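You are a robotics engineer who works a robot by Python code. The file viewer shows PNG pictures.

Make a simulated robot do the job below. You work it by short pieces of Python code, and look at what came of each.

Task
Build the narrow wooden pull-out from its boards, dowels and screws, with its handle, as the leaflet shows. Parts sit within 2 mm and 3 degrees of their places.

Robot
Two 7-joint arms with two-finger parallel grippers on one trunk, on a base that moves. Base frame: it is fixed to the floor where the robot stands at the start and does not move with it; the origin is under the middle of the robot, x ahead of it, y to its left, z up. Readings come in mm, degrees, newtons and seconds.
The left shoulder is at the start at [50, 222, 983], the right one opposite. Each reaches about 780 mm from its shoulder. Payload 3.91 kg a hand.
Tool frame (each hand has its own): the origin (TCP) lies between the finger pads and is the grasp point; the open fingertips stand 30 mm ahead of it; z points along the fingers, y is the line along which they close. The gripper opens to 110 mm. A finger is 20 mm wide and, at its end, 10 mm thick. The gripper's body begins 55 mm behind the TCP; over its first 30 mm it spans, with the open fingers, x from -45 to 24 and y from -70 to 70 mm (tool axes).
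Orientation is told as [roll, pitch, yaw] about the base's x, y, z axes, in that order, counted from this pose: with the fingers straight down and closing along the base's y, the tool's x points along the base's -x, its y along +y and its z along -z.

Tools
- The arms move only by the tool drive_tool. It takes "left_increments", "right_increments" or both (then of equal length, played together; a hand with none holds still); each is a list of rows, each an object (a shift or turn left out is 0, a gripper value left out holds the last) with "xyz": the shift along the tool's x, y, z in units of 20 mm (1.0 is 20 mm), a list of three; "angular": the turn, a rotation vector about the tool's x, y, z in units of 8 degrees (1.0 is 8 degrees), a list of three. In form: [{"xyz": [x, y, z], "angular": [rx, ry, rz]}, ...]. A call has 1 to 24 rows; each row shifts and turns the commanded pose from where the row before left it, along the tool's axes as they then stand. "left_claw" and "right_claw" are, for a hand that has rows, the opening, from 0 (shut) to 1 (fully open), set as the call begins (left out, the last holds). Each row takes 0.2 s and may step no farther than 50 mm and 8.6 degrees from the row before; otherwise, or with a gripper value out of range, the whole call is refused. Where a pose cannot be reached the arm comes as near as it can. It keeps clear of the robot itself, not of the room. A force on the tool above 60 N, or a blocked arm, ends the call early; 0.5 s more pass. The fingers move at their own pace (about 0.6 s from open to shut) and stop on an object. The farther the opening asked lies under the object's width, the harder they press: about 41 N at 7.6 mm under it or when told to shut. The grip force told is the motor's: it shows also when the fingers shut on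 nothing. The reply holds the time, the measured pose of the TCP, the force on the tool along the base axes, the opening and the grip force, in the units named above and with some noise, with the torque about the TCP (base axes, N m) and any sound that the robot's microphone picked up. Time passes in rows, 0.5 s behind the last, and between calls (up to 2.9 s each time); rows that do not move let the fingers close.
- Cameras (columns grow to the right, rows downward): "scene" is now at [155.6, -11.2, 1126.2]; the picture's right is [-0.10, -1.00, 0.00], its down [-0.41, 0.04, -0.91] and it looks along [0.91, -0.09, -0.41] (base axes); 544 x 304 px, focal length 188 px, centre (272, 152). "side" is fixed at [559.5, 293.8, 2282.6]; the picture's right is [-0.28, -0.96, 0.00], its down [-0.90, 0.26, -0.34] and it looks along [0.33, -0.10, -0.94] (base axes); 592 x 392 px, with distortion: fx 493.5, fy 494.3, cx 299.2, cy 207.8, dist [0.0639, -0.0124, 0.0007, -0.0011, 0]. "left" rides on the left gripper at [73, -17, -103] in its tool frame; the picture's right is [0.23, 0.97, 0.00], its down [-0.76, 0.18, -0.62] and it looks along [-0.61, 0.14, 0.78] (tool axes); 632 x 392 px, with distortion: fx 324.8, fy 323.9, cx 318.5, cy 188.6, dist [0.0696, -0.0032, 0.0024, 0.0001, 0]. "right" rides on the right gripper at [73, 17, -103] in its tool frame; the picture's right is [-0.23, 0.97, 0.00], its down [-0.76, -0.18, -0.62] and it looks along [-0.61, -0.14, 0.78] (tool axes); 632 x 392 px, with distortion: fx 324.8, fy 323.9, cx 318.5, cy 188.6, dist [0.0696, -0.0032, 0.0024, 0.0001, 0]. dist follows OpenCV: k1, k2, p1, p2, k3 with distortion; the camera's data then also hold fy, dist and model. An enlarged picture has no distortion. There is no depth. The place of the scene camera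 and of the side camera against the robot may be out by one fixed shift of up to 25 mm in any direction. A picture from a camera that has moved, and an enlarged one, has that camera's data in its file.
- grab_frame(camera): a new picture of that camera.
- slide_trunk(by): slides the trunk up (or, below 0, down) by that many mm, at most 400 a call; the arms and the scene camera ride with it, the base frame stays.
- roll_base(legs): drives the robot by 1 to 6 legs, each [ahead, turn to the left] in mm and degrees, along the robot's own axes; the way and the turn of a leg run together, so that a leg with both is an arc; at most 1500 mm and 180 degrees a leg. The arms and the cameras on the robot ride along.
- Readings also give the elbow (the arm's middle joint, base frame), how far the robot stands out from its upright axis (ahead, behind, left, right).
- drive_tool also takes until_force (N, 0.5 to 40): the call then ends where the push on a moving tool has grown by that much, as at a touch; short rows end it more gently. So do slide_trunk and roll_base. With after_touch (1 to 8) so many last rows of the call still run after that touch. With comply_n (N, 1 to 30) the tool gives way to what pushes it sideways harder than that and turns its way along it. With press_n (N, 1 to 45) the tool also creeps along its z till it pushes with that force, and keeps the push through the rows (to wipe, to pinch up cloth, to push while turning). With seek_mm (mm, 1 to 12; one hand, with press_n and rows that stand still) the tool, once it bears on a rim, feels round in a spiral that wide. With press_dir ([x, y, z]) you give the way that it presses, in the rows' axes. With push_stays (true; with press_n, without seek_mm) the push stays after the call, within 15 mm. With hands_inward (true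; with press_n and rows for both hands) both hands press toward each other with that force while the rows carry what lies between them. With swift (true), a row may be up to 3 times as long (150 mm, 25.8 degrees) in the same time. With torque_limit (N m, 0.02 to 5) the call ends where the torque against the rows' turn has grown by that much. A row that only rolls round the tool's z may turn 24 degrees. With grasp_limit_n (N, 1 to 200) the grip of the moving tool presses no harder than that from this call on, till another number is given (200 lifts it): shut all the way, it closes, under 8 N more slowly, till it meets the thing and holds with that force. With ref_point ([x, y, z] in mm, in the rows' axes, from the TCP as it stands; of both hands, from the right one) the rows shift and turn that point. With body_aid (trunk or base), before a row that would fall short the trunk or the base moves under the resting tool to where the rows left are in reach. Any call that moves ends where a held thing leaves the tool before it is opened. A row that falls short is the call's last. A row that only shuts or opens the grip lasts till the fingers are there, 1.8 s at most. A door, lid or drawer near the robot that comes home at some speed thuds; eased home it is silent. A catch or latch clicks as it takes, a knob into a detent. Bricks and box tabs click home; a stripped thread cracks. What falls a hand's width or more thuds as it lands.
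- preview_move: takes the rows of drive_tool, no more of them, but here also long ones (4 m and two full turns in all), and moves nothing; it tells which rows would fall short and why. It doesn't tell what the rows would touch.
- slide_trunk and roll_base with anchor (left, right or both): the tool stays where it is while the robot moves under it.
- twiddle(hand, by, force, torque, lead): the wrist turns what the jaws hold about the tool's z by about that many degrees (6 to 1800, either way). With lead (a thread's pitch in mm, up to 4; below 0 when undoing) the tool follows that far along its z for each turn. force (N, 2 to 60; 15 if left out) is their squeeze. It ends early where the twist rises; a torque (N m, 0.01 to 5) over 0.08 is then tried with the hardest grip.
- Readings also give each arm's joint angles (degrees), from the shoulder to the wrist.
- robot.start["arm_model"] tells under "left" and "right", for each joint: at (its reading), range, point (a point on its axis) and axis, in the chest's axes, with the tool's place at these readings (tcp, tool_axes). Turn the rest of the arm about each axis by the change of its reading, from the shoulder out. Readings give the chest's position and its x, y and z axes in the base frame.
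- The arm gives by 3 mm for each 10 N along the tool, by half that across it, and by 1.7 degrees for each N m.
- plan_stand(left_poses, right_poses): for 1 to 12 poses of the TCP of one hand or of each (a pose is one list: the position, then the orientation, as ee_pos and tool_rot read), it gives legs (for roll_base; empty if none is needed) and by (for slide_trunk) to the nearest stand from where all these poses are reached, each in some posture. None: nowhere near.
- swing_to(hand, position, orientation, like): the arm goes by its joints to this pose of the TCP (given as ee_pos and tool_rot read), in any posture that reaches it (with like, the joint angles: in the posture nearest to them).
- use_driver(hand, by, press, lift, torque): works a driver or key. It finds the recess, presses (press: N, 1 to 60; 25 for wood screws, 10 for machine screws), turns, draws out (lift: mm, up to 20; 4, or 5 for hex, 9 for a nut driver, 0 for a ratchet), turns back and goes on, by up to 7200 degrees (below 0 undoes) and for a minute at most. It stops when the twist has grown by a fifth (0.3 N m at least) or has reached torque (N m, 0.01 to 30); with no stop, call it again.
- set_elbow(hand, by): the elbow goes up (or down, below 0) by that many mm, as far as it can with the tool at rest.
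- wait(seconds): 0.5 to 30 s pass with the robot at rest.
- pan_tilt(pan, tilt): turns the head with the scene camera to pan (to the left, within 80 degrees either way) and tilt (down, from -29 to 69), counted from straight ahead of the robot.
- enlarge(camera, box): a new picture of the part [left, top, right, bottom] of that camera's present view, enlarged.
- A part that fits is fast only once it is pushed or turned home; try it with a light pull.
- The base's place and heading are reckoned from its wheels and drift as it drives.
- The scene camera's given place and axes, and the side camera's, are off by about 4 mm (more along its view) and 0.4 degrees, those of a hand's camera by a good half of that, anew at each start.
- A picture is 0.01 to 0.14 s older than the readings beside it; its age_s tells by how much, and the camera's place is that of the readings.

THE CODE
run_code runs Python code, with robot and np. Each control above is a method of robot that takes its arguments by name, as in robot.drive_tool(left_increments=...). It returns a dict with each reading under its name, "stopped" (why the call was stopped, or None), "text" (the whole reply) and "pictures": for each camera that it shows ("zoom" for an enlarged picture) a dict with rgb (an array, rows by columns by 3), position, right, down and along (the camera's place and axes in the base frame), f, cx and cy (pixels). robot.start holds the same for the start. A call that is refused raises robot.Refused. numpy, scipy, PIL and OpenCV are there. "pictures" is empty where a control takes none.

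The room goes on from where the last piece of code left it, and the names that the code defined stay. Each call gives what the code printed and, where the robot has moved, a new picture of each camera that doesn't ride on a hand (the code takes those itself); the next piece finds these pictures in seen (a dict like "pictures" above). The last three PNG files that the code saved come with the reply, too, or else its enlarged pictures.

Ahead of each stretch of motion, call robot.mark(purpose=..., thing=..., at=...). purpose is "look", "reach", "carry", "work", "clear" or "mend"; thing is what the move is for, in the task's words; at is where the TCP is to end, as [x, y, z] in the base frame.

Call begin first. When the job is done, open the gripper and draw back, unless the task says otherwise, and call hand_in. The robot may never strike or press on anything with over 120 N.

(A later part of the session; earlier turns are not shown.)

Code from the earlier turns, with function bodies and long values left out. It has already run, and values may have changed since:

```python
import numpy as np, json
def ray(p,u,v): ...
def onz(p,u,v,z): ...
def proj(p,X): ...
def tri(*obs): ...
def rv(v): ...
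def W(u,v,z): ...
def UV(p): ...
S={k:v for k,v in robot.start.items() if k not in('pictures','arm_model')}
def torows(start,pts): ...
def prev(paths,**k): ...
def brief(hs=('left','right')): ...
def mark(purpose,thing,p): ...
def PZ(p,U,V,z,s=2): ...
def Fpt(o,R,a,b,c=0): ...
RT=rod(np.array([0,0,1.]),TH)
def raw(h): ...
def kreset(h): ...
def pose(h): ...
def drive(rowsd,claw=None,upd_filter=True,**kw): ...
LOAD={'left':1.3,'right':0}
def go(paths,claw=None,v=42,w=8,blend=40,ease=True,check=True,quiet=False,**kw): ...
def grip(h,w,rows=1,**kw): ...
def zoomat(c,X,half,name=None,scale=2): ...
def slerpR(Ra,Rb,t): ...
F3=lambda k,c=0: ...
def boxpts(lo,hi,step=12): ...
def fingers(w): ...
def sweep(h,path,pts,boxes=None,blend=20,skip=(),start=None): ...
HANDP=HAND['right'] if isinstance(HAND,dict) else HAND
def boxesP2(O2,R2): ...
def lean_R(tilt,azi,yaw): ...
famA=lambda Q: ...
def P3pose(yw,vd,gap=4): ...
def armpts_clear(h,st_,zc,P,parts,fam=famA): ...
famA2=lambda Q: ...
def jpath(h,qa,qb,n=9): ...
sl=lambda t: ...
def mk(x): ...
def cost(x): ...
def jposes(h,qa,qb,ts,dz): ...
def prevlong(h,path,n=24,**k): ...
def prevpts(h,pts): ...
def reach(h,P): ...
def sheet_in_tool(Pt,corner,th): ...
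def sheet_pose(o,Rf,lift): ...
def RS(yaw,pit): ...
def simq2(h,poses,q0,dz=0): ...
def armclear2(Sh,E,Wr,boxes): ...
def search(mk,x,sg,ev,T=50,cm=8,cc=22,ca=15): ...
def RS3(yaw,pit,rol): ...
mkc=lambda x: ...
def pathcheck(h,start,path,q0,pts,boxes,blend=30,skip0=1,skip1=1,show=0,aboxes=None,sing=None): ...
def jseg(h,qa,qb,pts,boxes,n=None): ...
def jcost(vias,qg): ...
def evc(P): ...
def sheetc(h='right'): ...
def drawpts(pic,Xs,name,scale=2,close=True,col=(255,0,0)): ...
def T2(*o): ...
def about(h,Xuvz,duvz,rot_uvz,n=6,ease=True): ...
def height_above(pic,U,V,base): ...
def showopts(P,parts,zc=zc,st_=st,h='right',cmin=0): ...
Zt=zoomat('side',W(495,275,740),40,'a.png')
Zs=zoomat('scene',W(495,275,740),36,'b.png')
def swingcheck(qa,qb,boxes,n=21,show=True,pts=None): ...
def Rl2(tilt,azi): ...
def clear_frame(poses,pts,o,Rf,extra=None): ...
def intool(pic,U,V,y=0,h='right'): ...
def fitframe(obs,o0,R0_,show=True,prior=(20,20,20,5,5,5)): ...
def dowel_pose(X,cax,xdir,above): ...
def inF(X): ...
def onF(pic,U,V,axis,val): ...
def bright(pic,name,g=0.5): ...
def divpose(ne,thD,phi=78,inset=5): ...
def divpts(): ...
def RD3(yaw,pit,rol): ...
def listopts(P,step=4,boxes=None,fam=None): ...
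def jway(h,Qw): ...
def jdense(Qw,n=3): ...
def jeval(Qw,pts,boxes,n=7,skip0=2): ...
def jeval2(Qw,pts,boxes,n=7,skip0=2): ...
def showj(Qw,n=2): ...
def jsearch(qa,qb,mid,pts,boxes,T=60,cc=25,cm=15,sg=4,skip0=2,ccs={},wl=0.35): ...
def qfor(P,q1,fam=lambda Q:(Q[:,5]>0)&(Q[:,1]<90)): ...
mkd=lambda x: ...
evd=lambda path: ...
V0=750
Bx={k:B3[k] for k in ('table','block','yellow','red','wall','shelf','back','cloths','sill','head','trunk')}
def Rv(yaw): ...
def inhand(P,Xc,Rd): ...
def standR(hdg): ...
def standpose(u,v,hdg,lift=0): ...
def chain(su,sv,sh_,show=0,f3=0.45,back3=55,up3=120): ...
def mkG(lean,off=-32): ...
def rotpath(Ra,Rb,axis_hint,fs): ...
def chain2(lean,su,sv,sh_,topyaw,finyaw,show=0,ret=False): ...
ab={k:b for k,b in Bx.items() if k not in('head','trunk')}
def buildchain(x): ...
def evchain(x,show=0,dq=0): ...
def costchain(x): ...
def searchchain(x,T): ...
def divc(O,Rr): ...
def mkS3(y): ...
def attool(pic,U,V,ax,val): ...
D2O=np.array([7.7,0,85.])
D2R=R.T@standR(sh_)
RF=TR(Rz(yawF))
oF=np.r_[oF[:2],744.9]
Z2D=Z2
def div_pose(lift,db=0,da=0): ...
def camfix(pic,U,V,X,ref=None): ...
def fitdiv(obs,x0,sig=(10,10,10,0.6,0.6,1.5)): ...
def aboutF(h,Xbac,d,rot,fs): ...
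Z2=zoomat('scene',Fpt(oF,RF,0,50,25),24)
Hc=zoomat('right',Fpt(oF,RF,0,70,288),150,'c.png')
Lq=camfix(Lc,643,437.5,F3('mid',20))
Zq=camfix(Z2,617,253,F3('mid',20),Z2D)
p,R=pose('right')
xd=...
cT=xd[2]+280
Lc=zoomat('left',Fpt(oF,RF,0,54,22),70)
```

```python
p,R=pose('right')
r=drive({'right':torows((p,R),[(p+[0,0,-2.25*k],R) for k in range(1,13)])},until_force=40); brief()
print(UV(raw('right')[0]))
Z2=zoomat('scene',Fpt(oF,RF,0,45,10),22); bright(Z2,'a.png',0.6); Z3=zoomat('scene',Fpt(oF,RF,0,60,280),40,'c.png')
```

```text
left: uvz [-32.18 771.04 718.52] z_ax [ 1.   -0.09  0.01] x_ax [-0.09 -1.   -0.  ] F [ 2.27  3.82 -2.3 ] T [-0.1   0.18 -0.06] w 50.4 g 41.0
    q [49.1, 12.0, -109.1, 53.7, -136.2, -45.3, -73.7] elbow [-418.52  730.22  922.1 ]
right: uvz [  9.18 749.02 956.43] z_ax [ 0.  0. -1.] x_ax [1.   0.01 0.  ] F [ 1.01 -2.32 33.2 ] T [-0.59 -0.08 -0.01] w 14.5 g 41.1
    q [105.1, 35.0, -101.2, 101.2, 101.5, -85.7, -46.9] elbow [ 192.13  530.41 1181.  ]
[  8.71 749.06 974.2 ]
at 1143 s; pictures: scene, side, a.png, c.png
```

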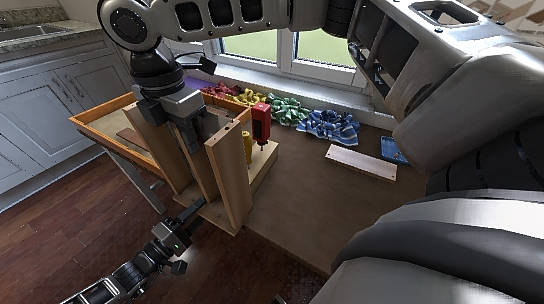

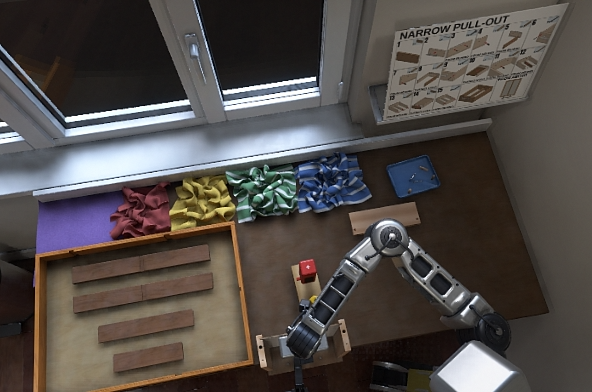

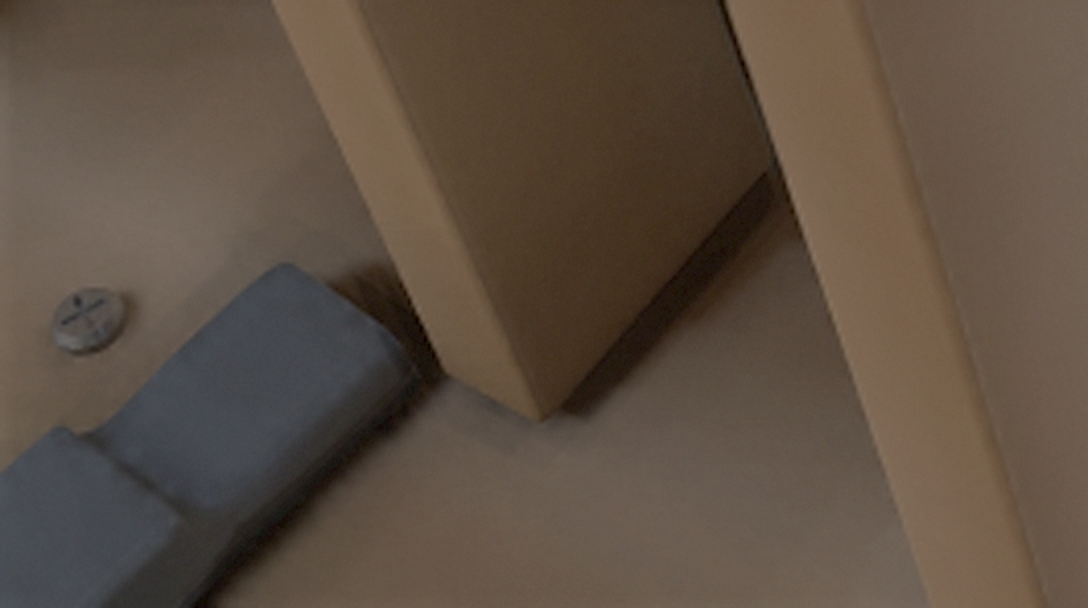

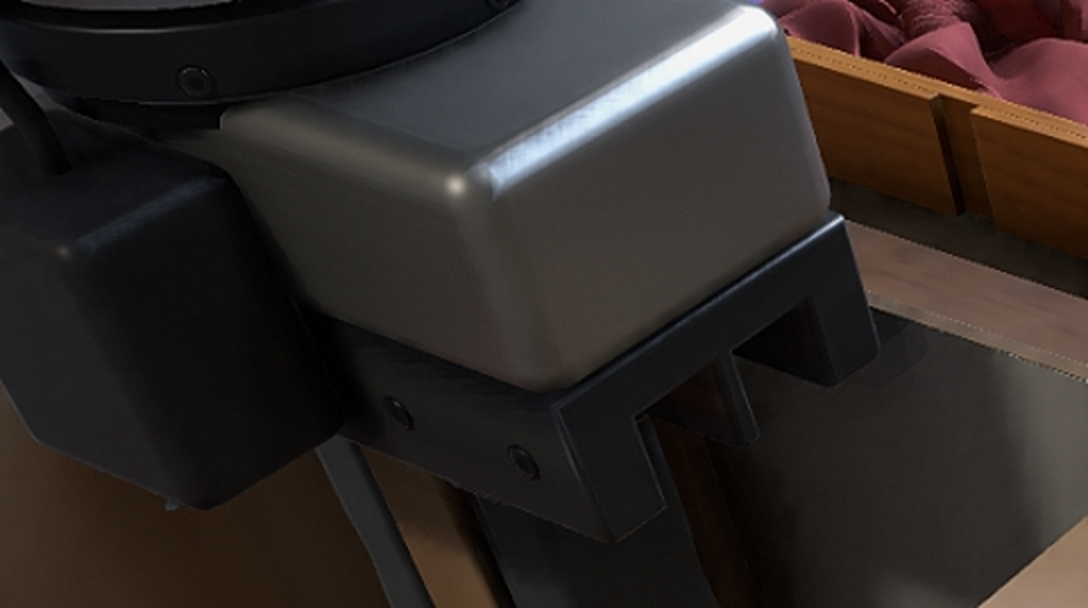

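```python
p,R=pose('right')
r=drive({'right':torows((p,R),[(p+[0,0,-1.5*k],rv(RT@np.array([-0.08*k,0,0]))@R) for k in range(1,8)])}); brief()
print(UV(raw('right')[0]))
Z2=zoomat('scene',Fpt(oF,RF,0,45,10),22); bright(Z2,'a.png',0.6)
```

```text
left: uvz [-32.18 771.04 718.52] z_ax [ 1.   -0.09  0.01] x_ax [-0.09 -1.   -0.  ] F [ 3.14  4.2  -2.9 ] T [-0.09  0.17 -0.06] w 50.4 g 40.8
    q [48.9, 11.7, -109.2, 53.1, -136.3, -45.6, -73.5] elbow [-415.38  728.8   922.1 ]
right: uvz [  9.18 749.02 945.93] z_ax [ 0.   -0.01 -1.  ] x_ax [1.   0.01 0.  ] F [ 0.8  -3.34 45.  ] T [-0.53  0.03 -0.09] w 14.5 g 40.3
    q [105.2, 34.8, -102.4, 101.0, 101.5, -84.7, -47.0] elbow [ 191.52  530.46 1183.4 ]
[  6.88 749.3  970.7 ]
at 1147 s; pictures: scene, side, a.png
```

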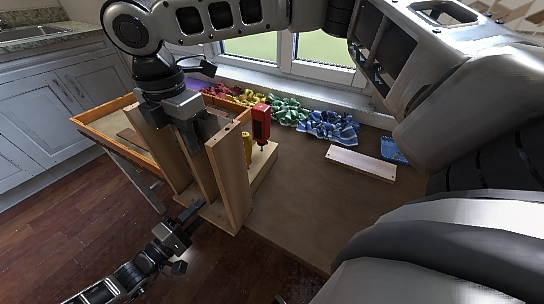

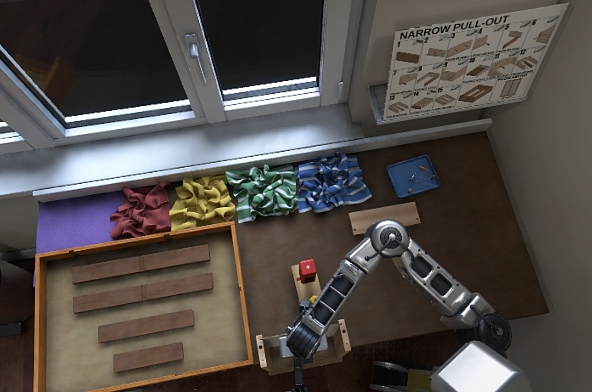

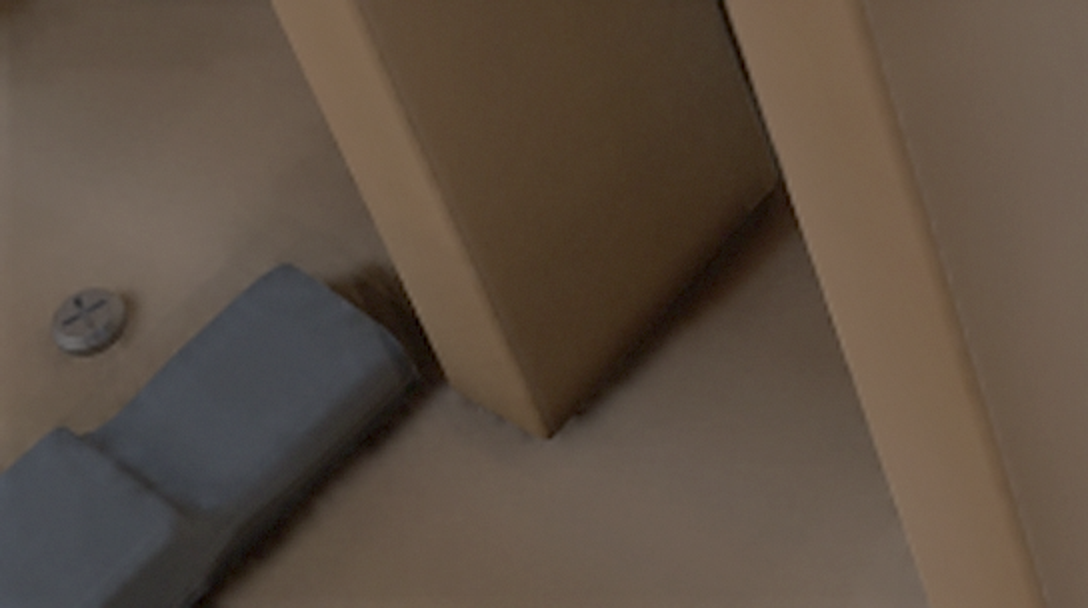

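```python
def footc(Z,U,V,db,da):
    Zq=camfix(Z,617,253,F3('mid',20),Z2D); o,d=ray(Zq,U/2,V/2); o=inF(o); d=RF.T@d
    A=np.c_[d,-np.array([0,0,1.])]; t=np.linalg.lstsq(A,np.array([54.35+db,da,0])-o,rcond=None)[0]; return round(t[1],2),round(np.linalg.norm(A@t-(np.array([54.35+db,da,0])-o)),2)
print(footc(Z2,548,440,-20,-7.5),footc(Z2,448,384,-20,7.5))
p,R=pose('right')
r=drive({'right':torows((p,R),[(p+[0,0,-1.1*k],R) for k in range(1,3)])}); print(S['right_ft_force'],UV(raw('right')[0]))
Z2b=zoomat('scene',Fpt(oF,RF,0,45,10),22); bright(Z2b,'a.png',0.6)
p,R=pose('right'); zs=raw('right')[0][2]; dz=zs+2.5-p[2]; print(dz)
r=drive({'right':torows((p,R),[(p+[0,0,dz*f],R) for f in (0.15,0.35,0.55,0.75,0.9,1)])}); brief(); print(UV(raw('right')[0]))
Z2c=zoomat('scene',Fpt(oF,RF,0,45,10),22); bright(Z2c,'b.png',0.6)
```

```text
(np.float64(1.86), np.float64(0.04)) (np.float64(1.47), np.float64(0.18))
[1.0, -4.1, 48.3] [  7.01 749.01 970.7 ]
29.47326100466978
left: uvz [-32.18 771.04 718.52] z_ax [ 1.   -0.09  0.01] x_ax [-0.09 -1.   -0.  ] F [ 1.2 -1.1  1.5] T [-0.07  0.01  0.07] w 50.4 g 41.6
    q [48.9, 12.0, -108.8, 53.9, -136.2, -45.5, -74.0] elbow [-420.43  731.36  920.8 ]
right: uvz [  9.18 749.02 973.2 ] z_ax [ 0.   -0.01 -1.  ] x_ax [1.   0.01 0.  ] F [ -0.43   1.47 -11.1 ] T [ 0.27  0.08 -0.04] w 14.5 g 41.4
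    q [105.4, 35.2, -101.8, 101.7, 101.5, -85.2, -46.6] elbow [ 193.57  526.62 1184.  ]
[  9.27 748.41 970.9 ]
at 1151 s; pictures: scene, side, a.png, b.png
```

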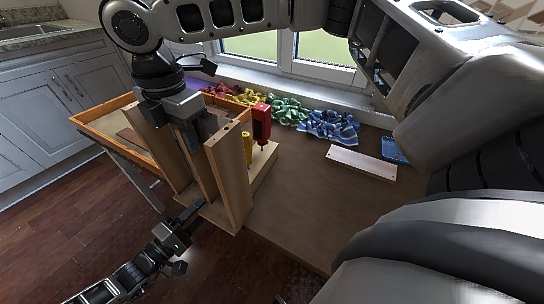

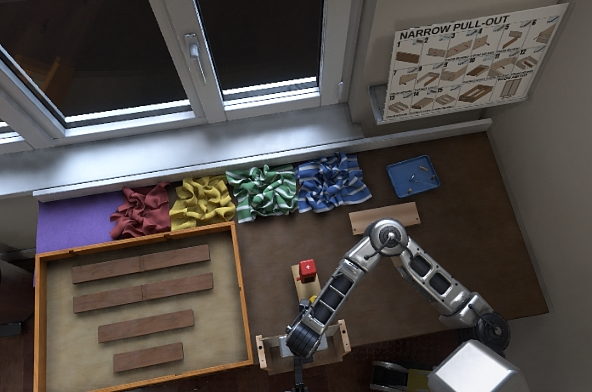

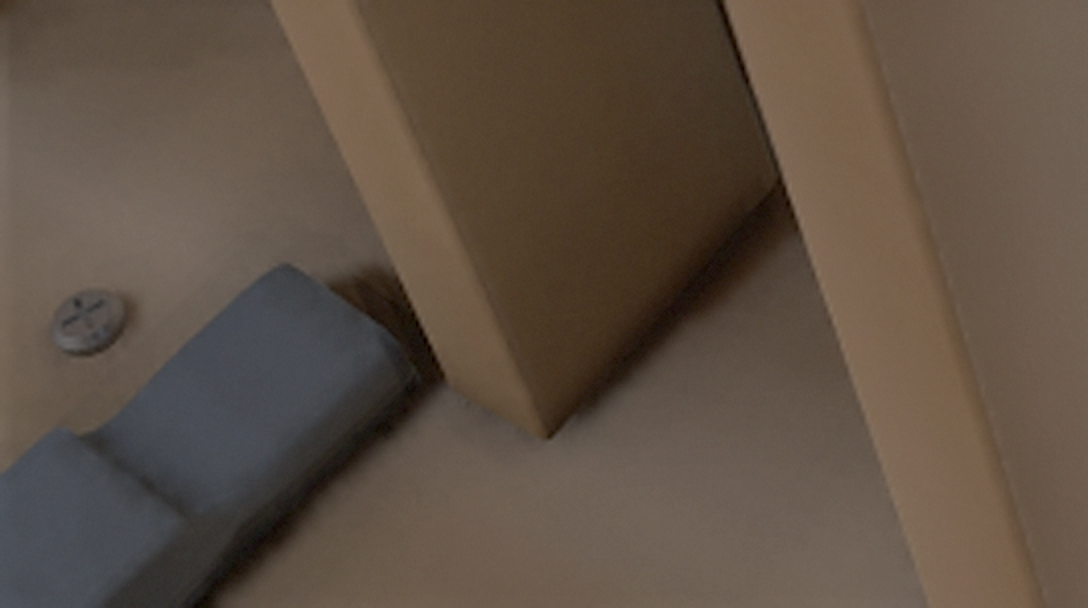

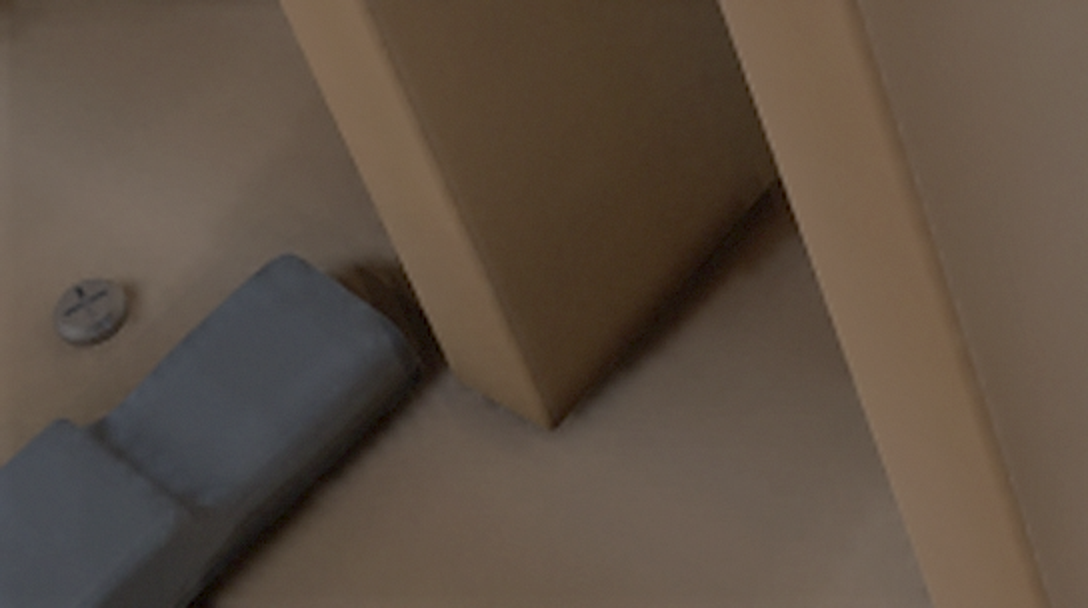

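```python
p,R=pose('right')
d6=np.array([446.6,315.2]); d4=np.array([480.9,227.4])
B10=dict(Bx); B10.pop('tray'); B10['frame']=([-26,V0-113,745],[52,V0+110,1031])
YAW=125
Gd6=(W(*d6,763.3+16.5),Rv(YAW))
pathT=[(p+[0,0,100],R),(W(190,570,1050),slerpR(R,Rv(YAW),0.5)),(W(420,340,890),Rv(YAW)),(Gd6[0]+[0,0,40],Rv(YAW))]
m=pathcheck('right',(p+[0,0,90],R),pathT,S['right_joint angles'],np.r_[HANDP,fingers(24)],B10,show=8,skip0=1,skip1=0,aboxes=ab); qT=m[4][-1]
HL=Fpt(oF,RF,102.46,57.94,280)
pathH=[(Gd6[0]+[0,0,60],Rv(YAW)),(W(330,480,1000),Rv(YAW)),(W(150,680,1100),Rv(YAW)),(HL+[0,0,75]+RT@np.array([15,-25,0]),Rv(YAW)),(HL+[0,0,56],Rv(YAW))]
m=pathcheck('right',Gd6,pathH,qT,np.r_[HANDP,fingers(8)],B10,show=8,skip0=2,skip1=0,aboxes=ab)
print(prev({'right':pathT+[Gd6]+pathH})['text'][:300])
```

```text
[  20.  738. 1071.] [115.  37. -96.  98. 111. -96. -48.] E [ 191.  510. 1224.] 19
   [  82.  677. 1064.] [117.  53. -98. 109. 110. -98. -44.] E [ 232.  436. 1208.] 17
   [ 160.  600. 1054.] [ 121.   74. -100.  117.  107. -104.  -44.] E [ 253.  338. 1170.] 11
   [ 219.  541. 1030.] [ 139.   89. -119.  118.  100. -108.  -50.] E [ 244.  268. 1131.] 7
   [288. 472. 982.] [ 116.  105. -100.  114.   90. -106.  -62.] E [ 215.  204. 1093.] 9
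   [344. 416. 943.] [ 114.  112. -103.  104.   84. -101.  -72.] E [ 194.  175. 1080.] 14
   [413. 347. 893.] [ 113.  114. -108.   86.   81.  -92.  -83.] E [ 187.  167. 1075.] 23
   [447. 315. 820.] [ 115.  110. -124.   70.   85.  -78.  -93.] E [ 198.  182. 1073.] 23
{'back': 47, 'cloths': 38, 'sill': 24, 'frame': 5} arm 69 margin 6 n 32
   [447. 315. 801.] [ 116.  109. -129.   69.   87.  -74.  -93.] E [ 201.  187. 1072.] 18
   [413. 362. 885.] [ 113.  112. -111.   86.   82.  -90.  -81.] E [ 194.  175. 1078.] 25
   [355. 445. 966.] [ 115.  105. -102.  100.   86. -103.  -61.] E [ 214.  201. 1091.] 12
   [ 297.  517. 1019.] [  98.   94.  -81.  106.   94. -107.  -43.] E [ 237.  248. 1124.] 8
   [ 229.  592. 1056.] [ 115.   78.  -94.  107.  101. -108.  -26.] E [ 253.  320. 1153.] 7
   [ 161.  667. 1093.] [ 120.   60.  -98.  100.  108. -105.  -14.] E [ 241.  402. 1203.] 10
   [  81.  768. 1100.] [ 117.   37.  -98.   84.  110. -101.   -8.] E [ 190.  507. 1231.] 14
   [  19.  851. 1081.] [112.  17. -98.  62. 109. -98. -11.] E [ 118.  583. 1225.] 17
{'shelf': 50, 'cloths': 44, 'sill': 30, 'frame': 20} arm 69 margin 5 n 38
every row is in reach
at 1153 s; pictures: scene, side
```

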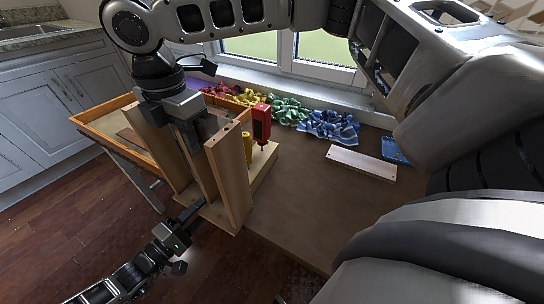

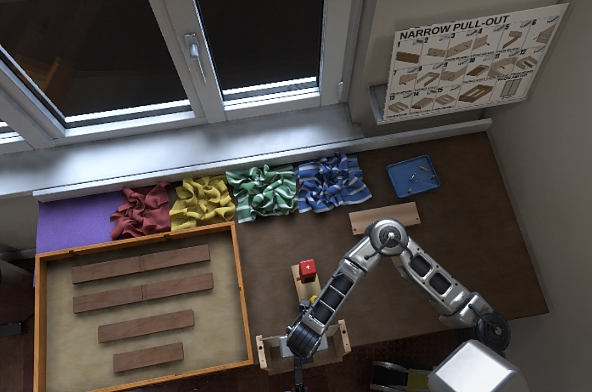

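```python
p,R=pose('right'); LOAD['right']=0
mark('clear','divider',p+[0,0,115])
r=drive({'right':torows((p,R),[(p+[0,0,-2.3],R)])})
r=drive({'right':[{}]},{'right':26}); print(S['right_grip_width'])
kreset('right'); p,R=pose('right')
pathT=[(p+[0,0,122],R),(W(190,570,1055),slerpR(R,Rv(YAW),0.5)),(W(420,340,890),Rv(YAW)),(Gd6[0]+[0,0,38],Rv(YAW))]
sweep('right',pathT[1:],np.r_[HANDP,fingers(26)],{'frame':B10['frame'],'red':B10['red']},blend=25,start=pathT[0])
mark('reach','dowel',Gd6[0])
r=go({'right':pathT},v=42,w=7,blend=25)
Hc=zoomat('right',W(*d6,755),110,'a.png'); Z1=zoomat('side',W(20,V0,1000),50,'b.png'); Z3=zoomat('scene',Fpt(oF,RF,0,54,280),28,'c.png')
```

```text
25.7
{'frame': (np.float64(19.7), 0.12)}
right: uvz [448.78 317.36 821.47] z_ax [-0.   -0.01 -1.  ] x_ax [ 0.57 -0.82  0.  ] F [ 0.07  0.31 -0.7 ] T [-0.03 -0.01  0.  ] w 25.7 g 0.2
    q [117.8, 110.1, -125.3, 69.7, 84.0, -78.7, -92.7] elbow [ 201.1   186.13 1069.8 ]
at 1161 s; pictures: scene, side, a.png, b.png, c.png
```

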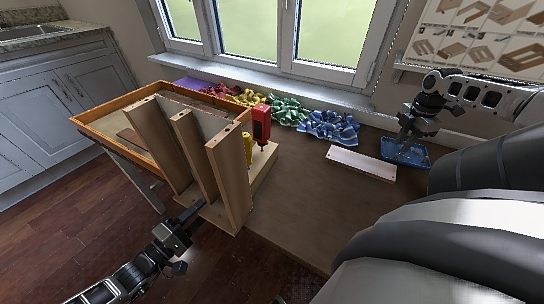

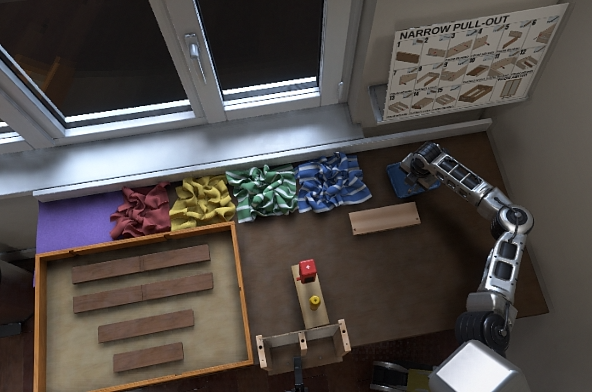

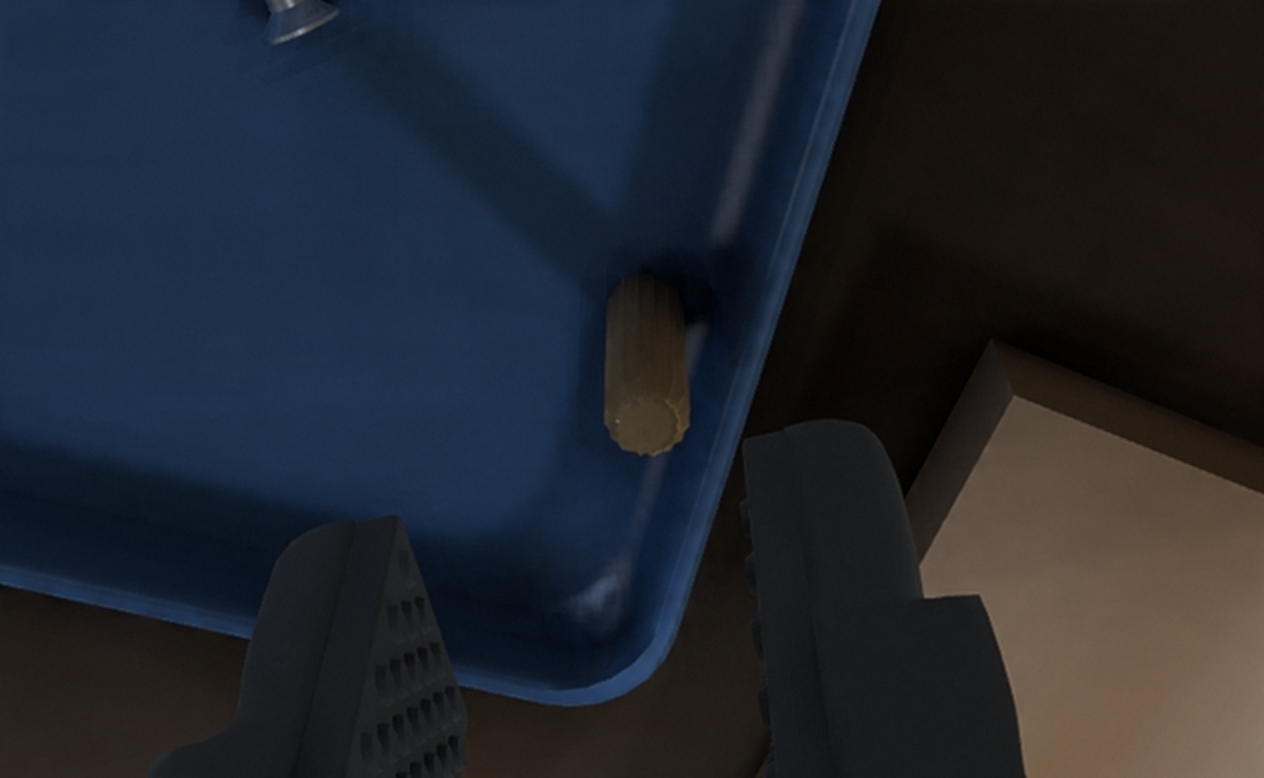

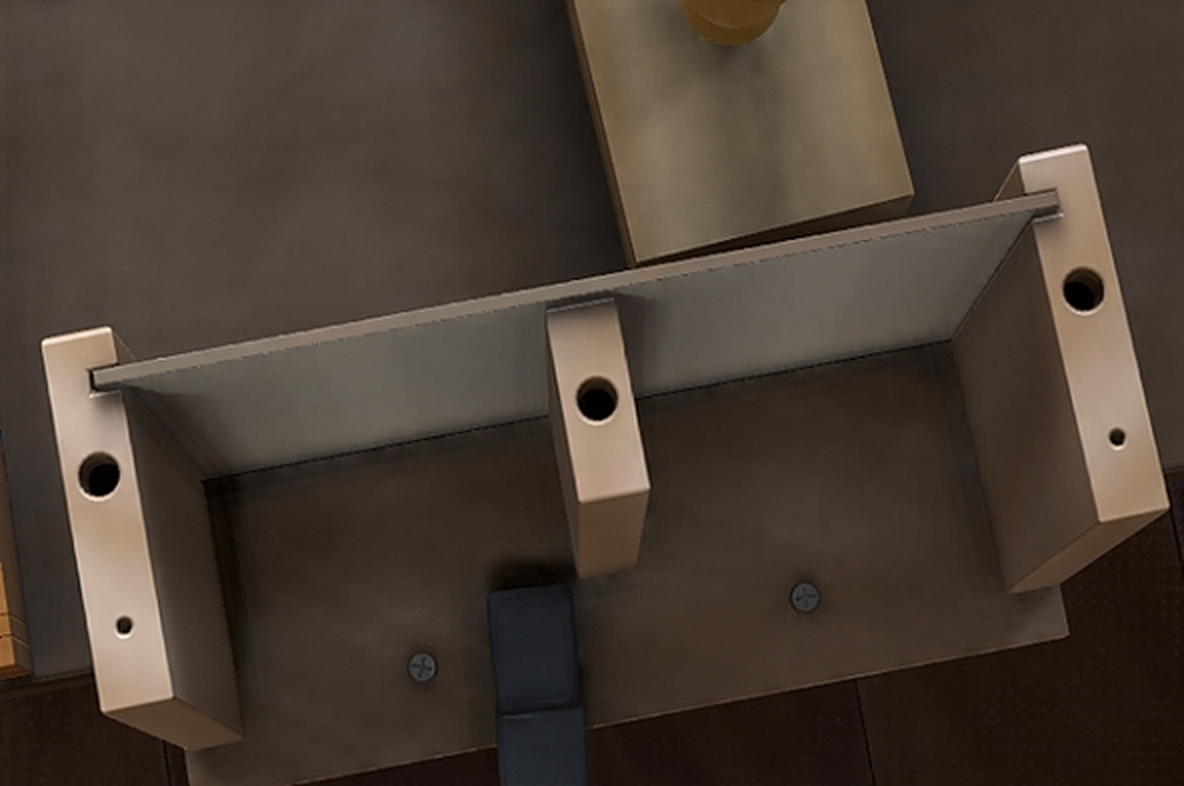

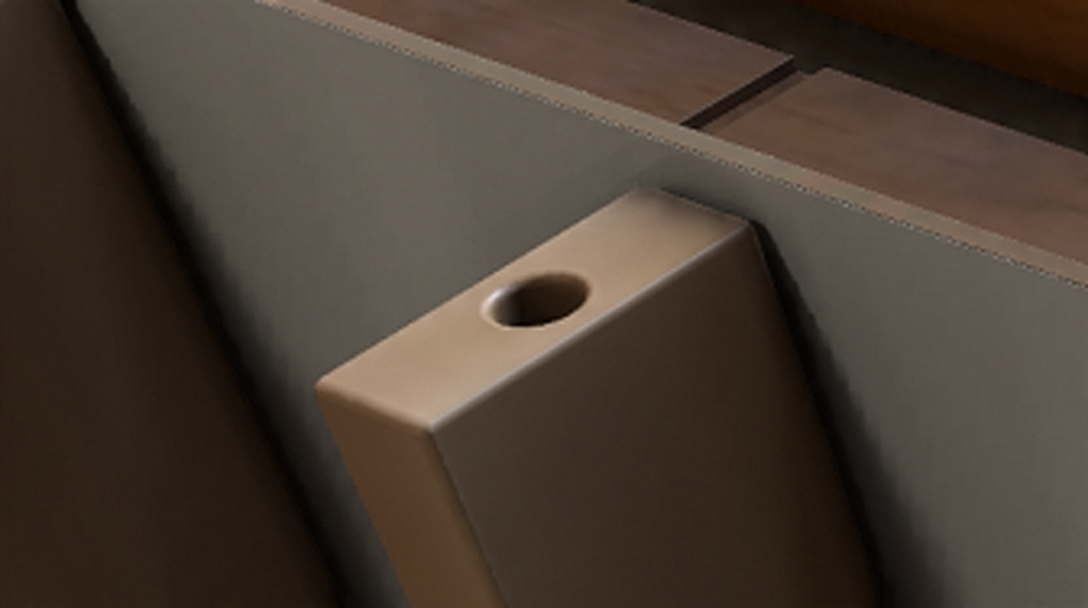

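```python
ZL=zoomat('scene',Fpt(oF,RF,102,50,280),28,'a.png'); ZR=zoomat('scene',Fpt(oF,RF,-102,50,280),28,'b.png')
print('mid',T2((Z1,597,398.5),(Z3,536,299)))
for k,(U,V) in dict(dL=(99,474.5),mid=(597,398.5),dR=(1083,289.5),sL=(124,625),sR=(1117.5,437),c1=(548,308),c2=(614,297),c3=(651,488),c4=(582,503)).items(): print(k,PZ(Z1,U,V,1024.9).round(1))
p,R=pose('right'); top=onz(Hc,647/2,425/2,763.3); print(UV(top),R.T@(top-p), UV(onz(Hc,647/2,305/2,733.3)))
```

```text
mid (array([  16.77,  749.98, 1024.7 ]), [0.24, 0.24])
dL [  19.4  852.2 1024.9]
mid [  17.   749.9 1024.9]
dR [  21.4  647.7 1024.9]
sL [ -10.4  851.5 1024.9]
sR [  -8.6  646.7 1024.9]
c1 [  36.4  756.7 1024.9]
c2 [  36.3  742.9 1024.9]
c3 [  -2.3  742.1 1024.9]
c4 [  -2.8  756.4 1024.9]
[445.2  314.94 763.3 ] [-0.35  4.09 58.18] [444.92 315.04 733.3 ]
at 1163 s; pictures: a.png, b.png
```

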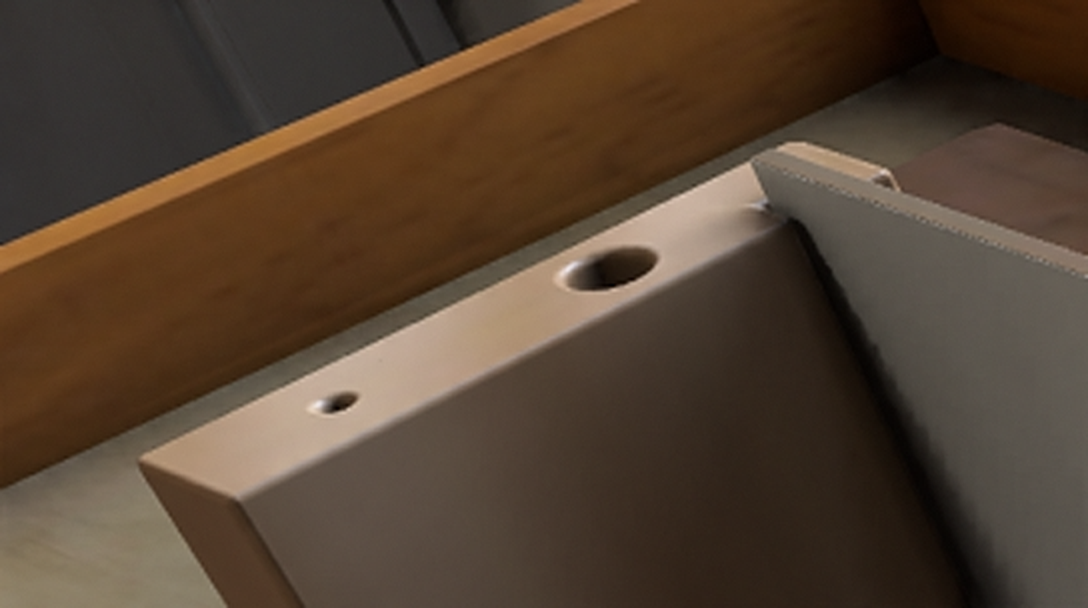

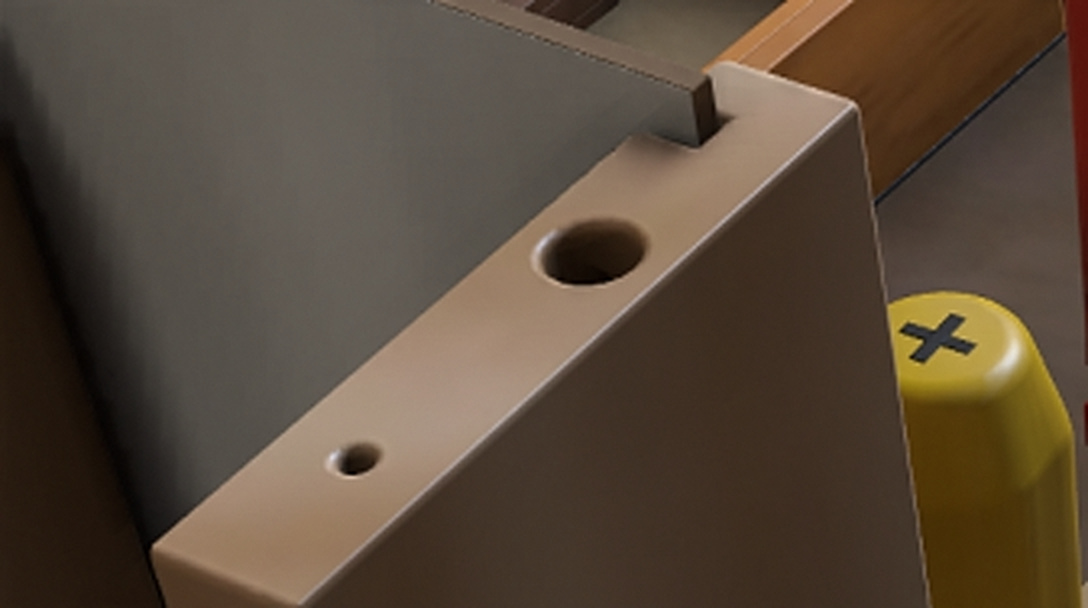

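```python
print('dL',T2((Z1,99,474.5),(ZL,608,269)),'dR',T2((Z1,1083,289.5),(ZR,591,252)))
for z_ in (742,746,750):
    print(z_,PZ(Zt,400,676,z_)[:2].round(1),PZ(Zt,600,610,z_)[:2].round(1),'|',PZ(Zs,330,374,z_)[:2].round(1),PZ(Zs,600,440,z_)[:2].round(1))
```

```text
dL (array([  19.5 ,  852.22, 1024.43]), [0.02, 0.02]) dR (array([  21.14,  647.86, 1024.4 ]), [0.32, 0.32])
742 [435.2 335. ] [443.  287.3] | [442.5 317.8] [449.3 263.4]
746 [433.9 336.1] [441.6 288.6] | [437.3 319. ] [444.1 265.1]
750 [432.5 337.3] [440.2 289.9] | [432.2 320.3] [438.9 266.8]
at 1163 s; pictures: none, as the robot has not moved
```

```python
p,R=pose('right'); Gd6=(W(445.1,315.0,780.8),R)
r=go({'right':[(Gd6[0]+[0,0,20],R),Gd6]},claw={'right':18},v=12,blend=10)
p,R=pose('right'); Hc=zoomat('right',W(445.1,315,752),80); bright(Hc,'a.png',0.6)
```

```text
right: uvz [445.22 311.21 781.6 ] z_ax [ 0.   -0.01 -1.  ] x_ax [ 0.57 -0.82  0.01] F [ 0.64 -0.44 -0.1 ] T [-0.04 -0.03 -0.02] w 17.6 g 0.1
    q [121.7, 109.8, -136.1, 66.8, 86.2, -71.6, -94.0] elbow [ 200.72  187.   1063.6 ]
at 1166 s; pictures: scene, side, a.png
```

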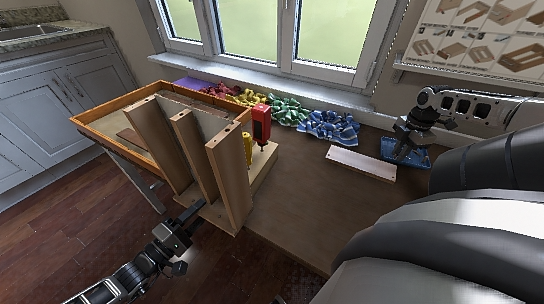

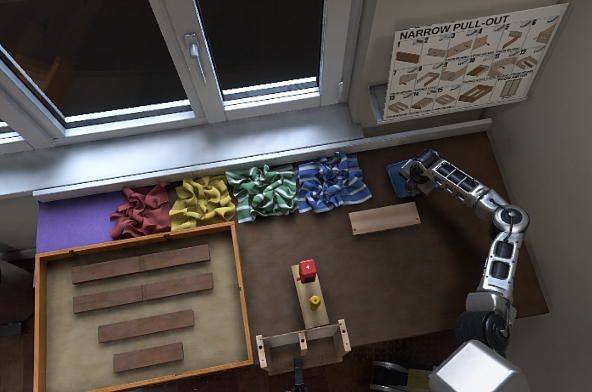

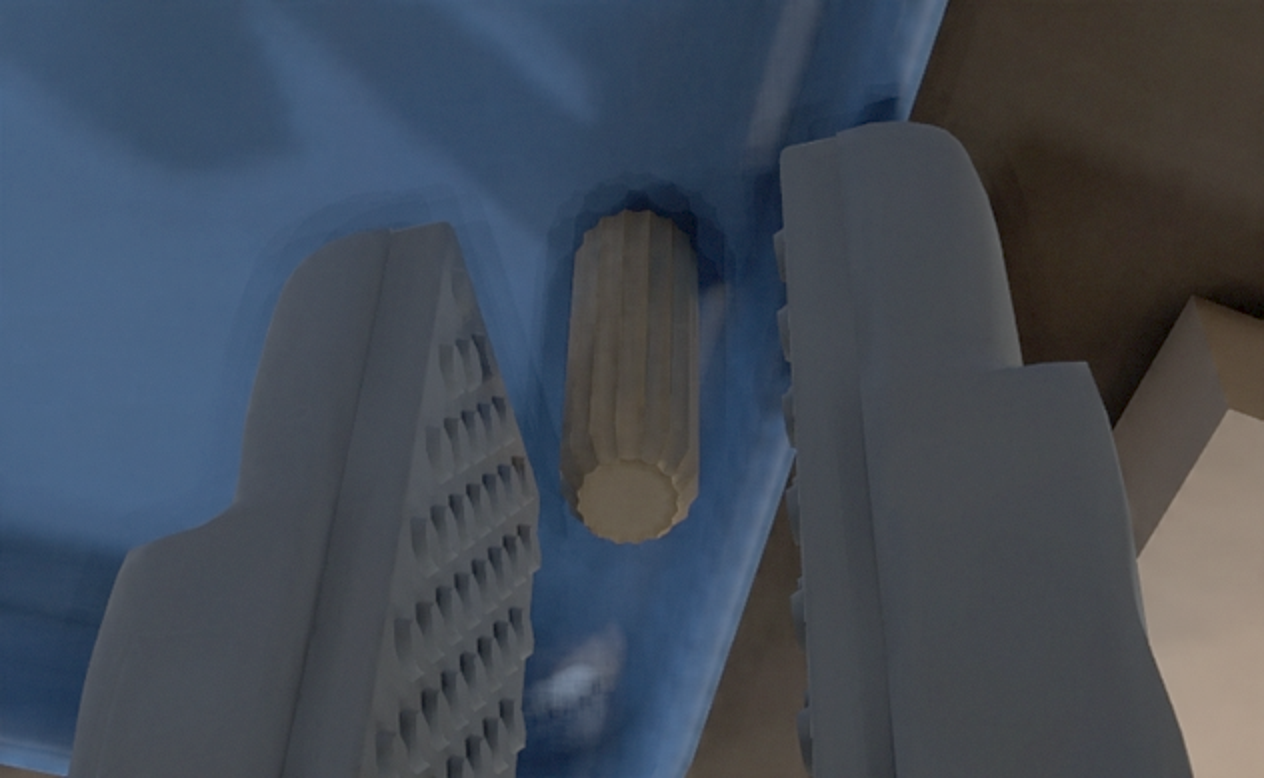

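```python
p,R=pose('right'); top=R.T@(onz(Hc,628/2,501/2,763.3)-p); foot=R.T@(onz(Hc,637/2,255/2,733.3)-p); print(top,foot, RT.T@(raw('right')[0]-p))
print(attool(Hc,446,223,2,30),attool(Hc,781,150,2,30))
```

```text
[-4.   -2.26 18.27] [-4.34 -2.48 48.26] [-0.33 -1.25  0.2 ]
[ 9.23 -9.94 30.  ] [ 9.33  9.57 30.  ]
at 1166 s; pictures: none, as the robot has not moved
```

```python
drive({'right':[{'xyz':[-3.6/20,-2.1/20,0.5/20]}]})
grip('right',0)
p,R=pose('right'); Hc=zoomat('right',p+R@np.array([0,0,30]),80); bright(Hc,'a.png',0.6)
DA=R.T@np.array([0,0,-1.]); DA[1]=0; DA/=np.linalg.norm(DA); DT=np.array([-0.4,0,p[2]-733.3]); print(DA,DT)
assert S['right_grip_width']>4
HOLE={'L':W(19.4,852.2,1024.7),'M':W(17.0,749.9,1024.7),'R':W(21.3,647.7,1024.7)}
cax=np.array([0,0,1.]); xdir=Rv(YAW)[:,0]
PI=dowel_pose(HOLE['L']+RT@np.array([0,-1.5,0]),cax,xdir,9)
pathH=[(p+[0,0,60],R),(W(330,480,1000),R),(W(150,680,1105),PI[1]),(PI[0]+[0,0,22]+RT@np.array([18,-28,0]),PI[1]),PI]
sweep('right',pathH,np.r_[HANDP,fingers(8),boxpts([-4,-4,18],[4,4,48])],{k:B10[k] for k in ('frame','red','cloths')},blend=30)
mark('carry','dowel',PI[0]-[0,0,29])
r=go({'right':pathH},v=42,w=7,blend=30)
Hc=zoomat('right',HOLE['L']+[0,0,8],70); bright(Hc,'b.png',0.7); ZL=zoomat('scene',HOLE['L']+[0,0,8],20,'c.png')
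```

```text
right width 6.1 grip 41.2 F [ 0.03 -0.3  -0.6 ] T [ 0.01  0.   -0.01]
[-0.01  0.    1.  ] [-0.4   0.   47.87]
{'frame': (np.float64(2.5), 0.99), 'cloths': (np.float64(43.0), 0.0)}
right: uvz [  19.03  849.63 1079.32] z_ax [ 0.   -0.01 -1.  ] x_ax [ 0.57 -0.82  0.01] F [0.82 0.98 0.  ] T [-0.03 -0.   -0.02] w 6.1 g 41.1
    q [111.5, 16.5, -98.6, 61.4, 109.4, -98.1, -11.1] elbow [ 115.91  583.   1221.5 ]
at 1175 s; pictures: scene, side, a.png, b.png, c.png
```

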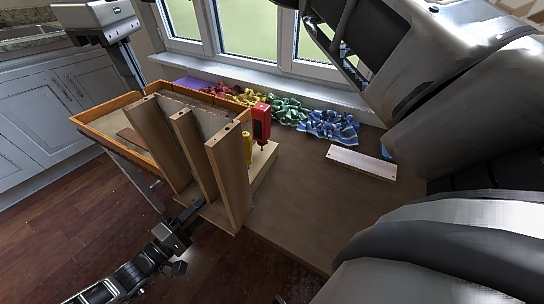

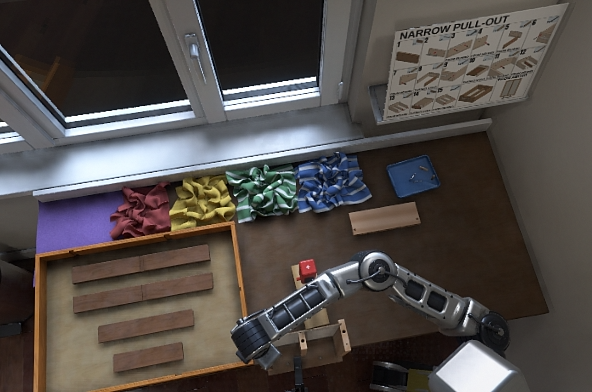

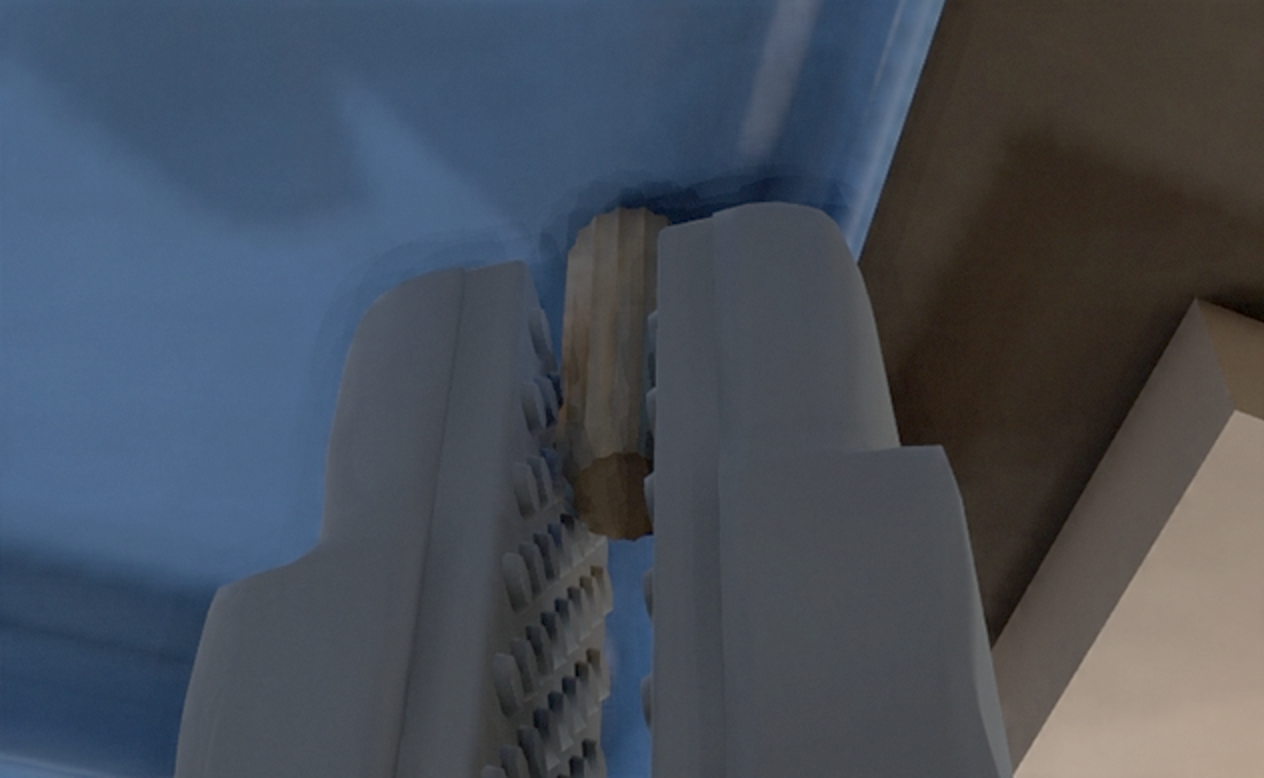

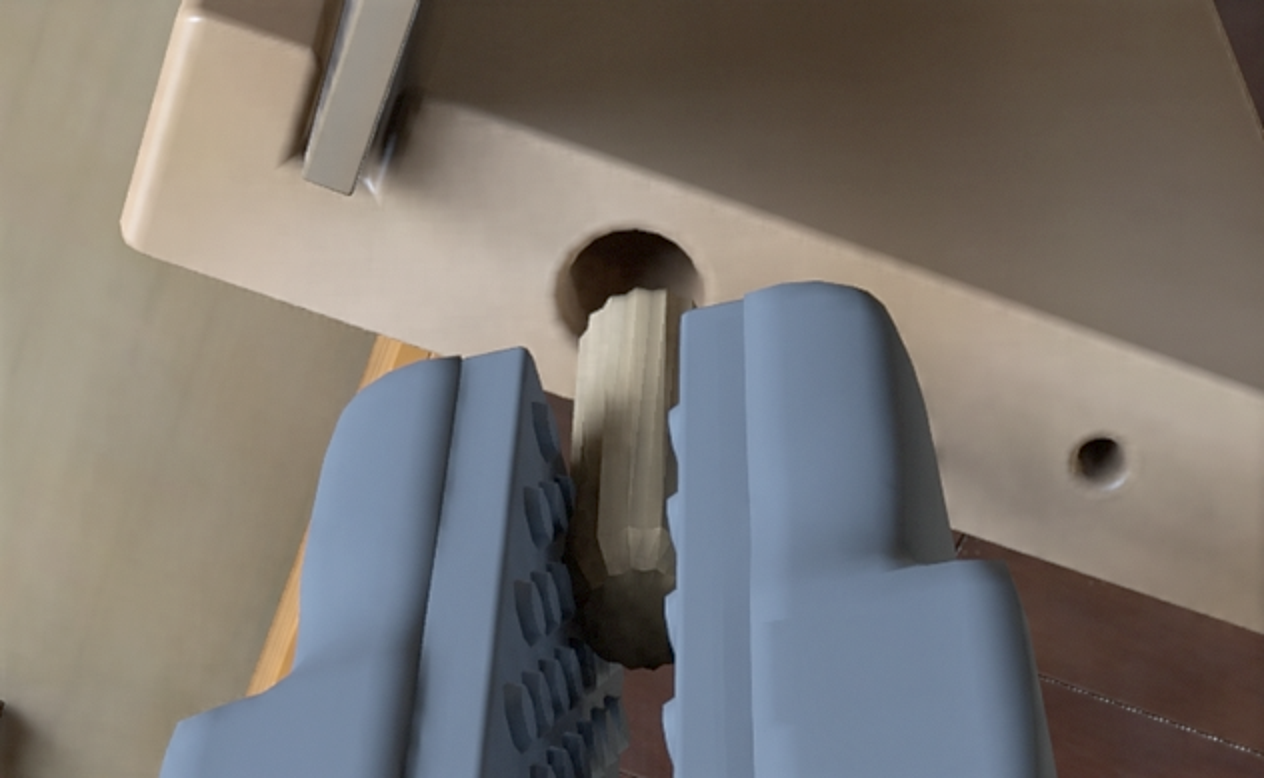

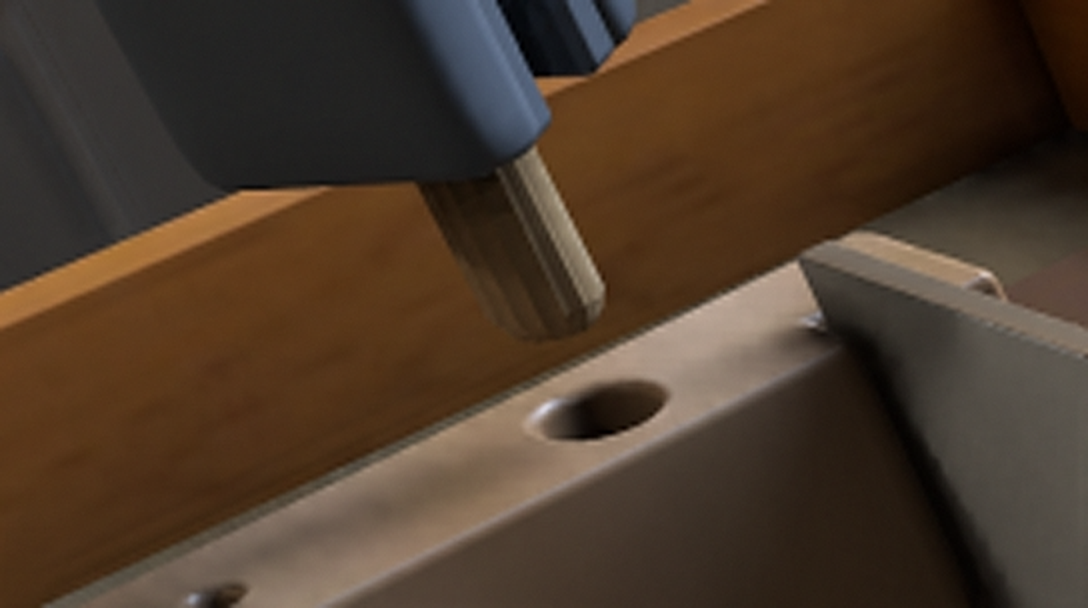

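```python
def reloff(X,*obs):
    "obs: (pic, tip uv, hole uv) in 2x pixels; returns tip minus hole in table axes"
    rays=[]
    for pic,t,h in obs:
        o,d=ray(pic,h[0]/2,h[1]/2); off=o+d*((X-o)@d)/(d@d)-X; rays.append((dict(pic,position=np.array(pic['position'])-off),t[0]/2,t[1]/2))
    T_,e=tri(*rays); return RT.T@(T_-X),e
p,R=pose('right'); print(proj(Hc,p+R@DT)*2, 'top',proj(Hc,p+R@(DT-30*DA))*2,'model',RT.T@(p+R@DT-HOLE['L']))
print(reloff(HOLE['L'],(Hc,(644,336),(633,291)),(ZL,(559,324),(597,409))))
```

```text
[657.51 341.9 ] top [647.73 622.05] model [-0.57 -2.56  6.75]
(array([-0.31, -1.  ,  7.16]), [0.2, 0.2])
at 1175 s; pictures: none, as the robot has not moved
```

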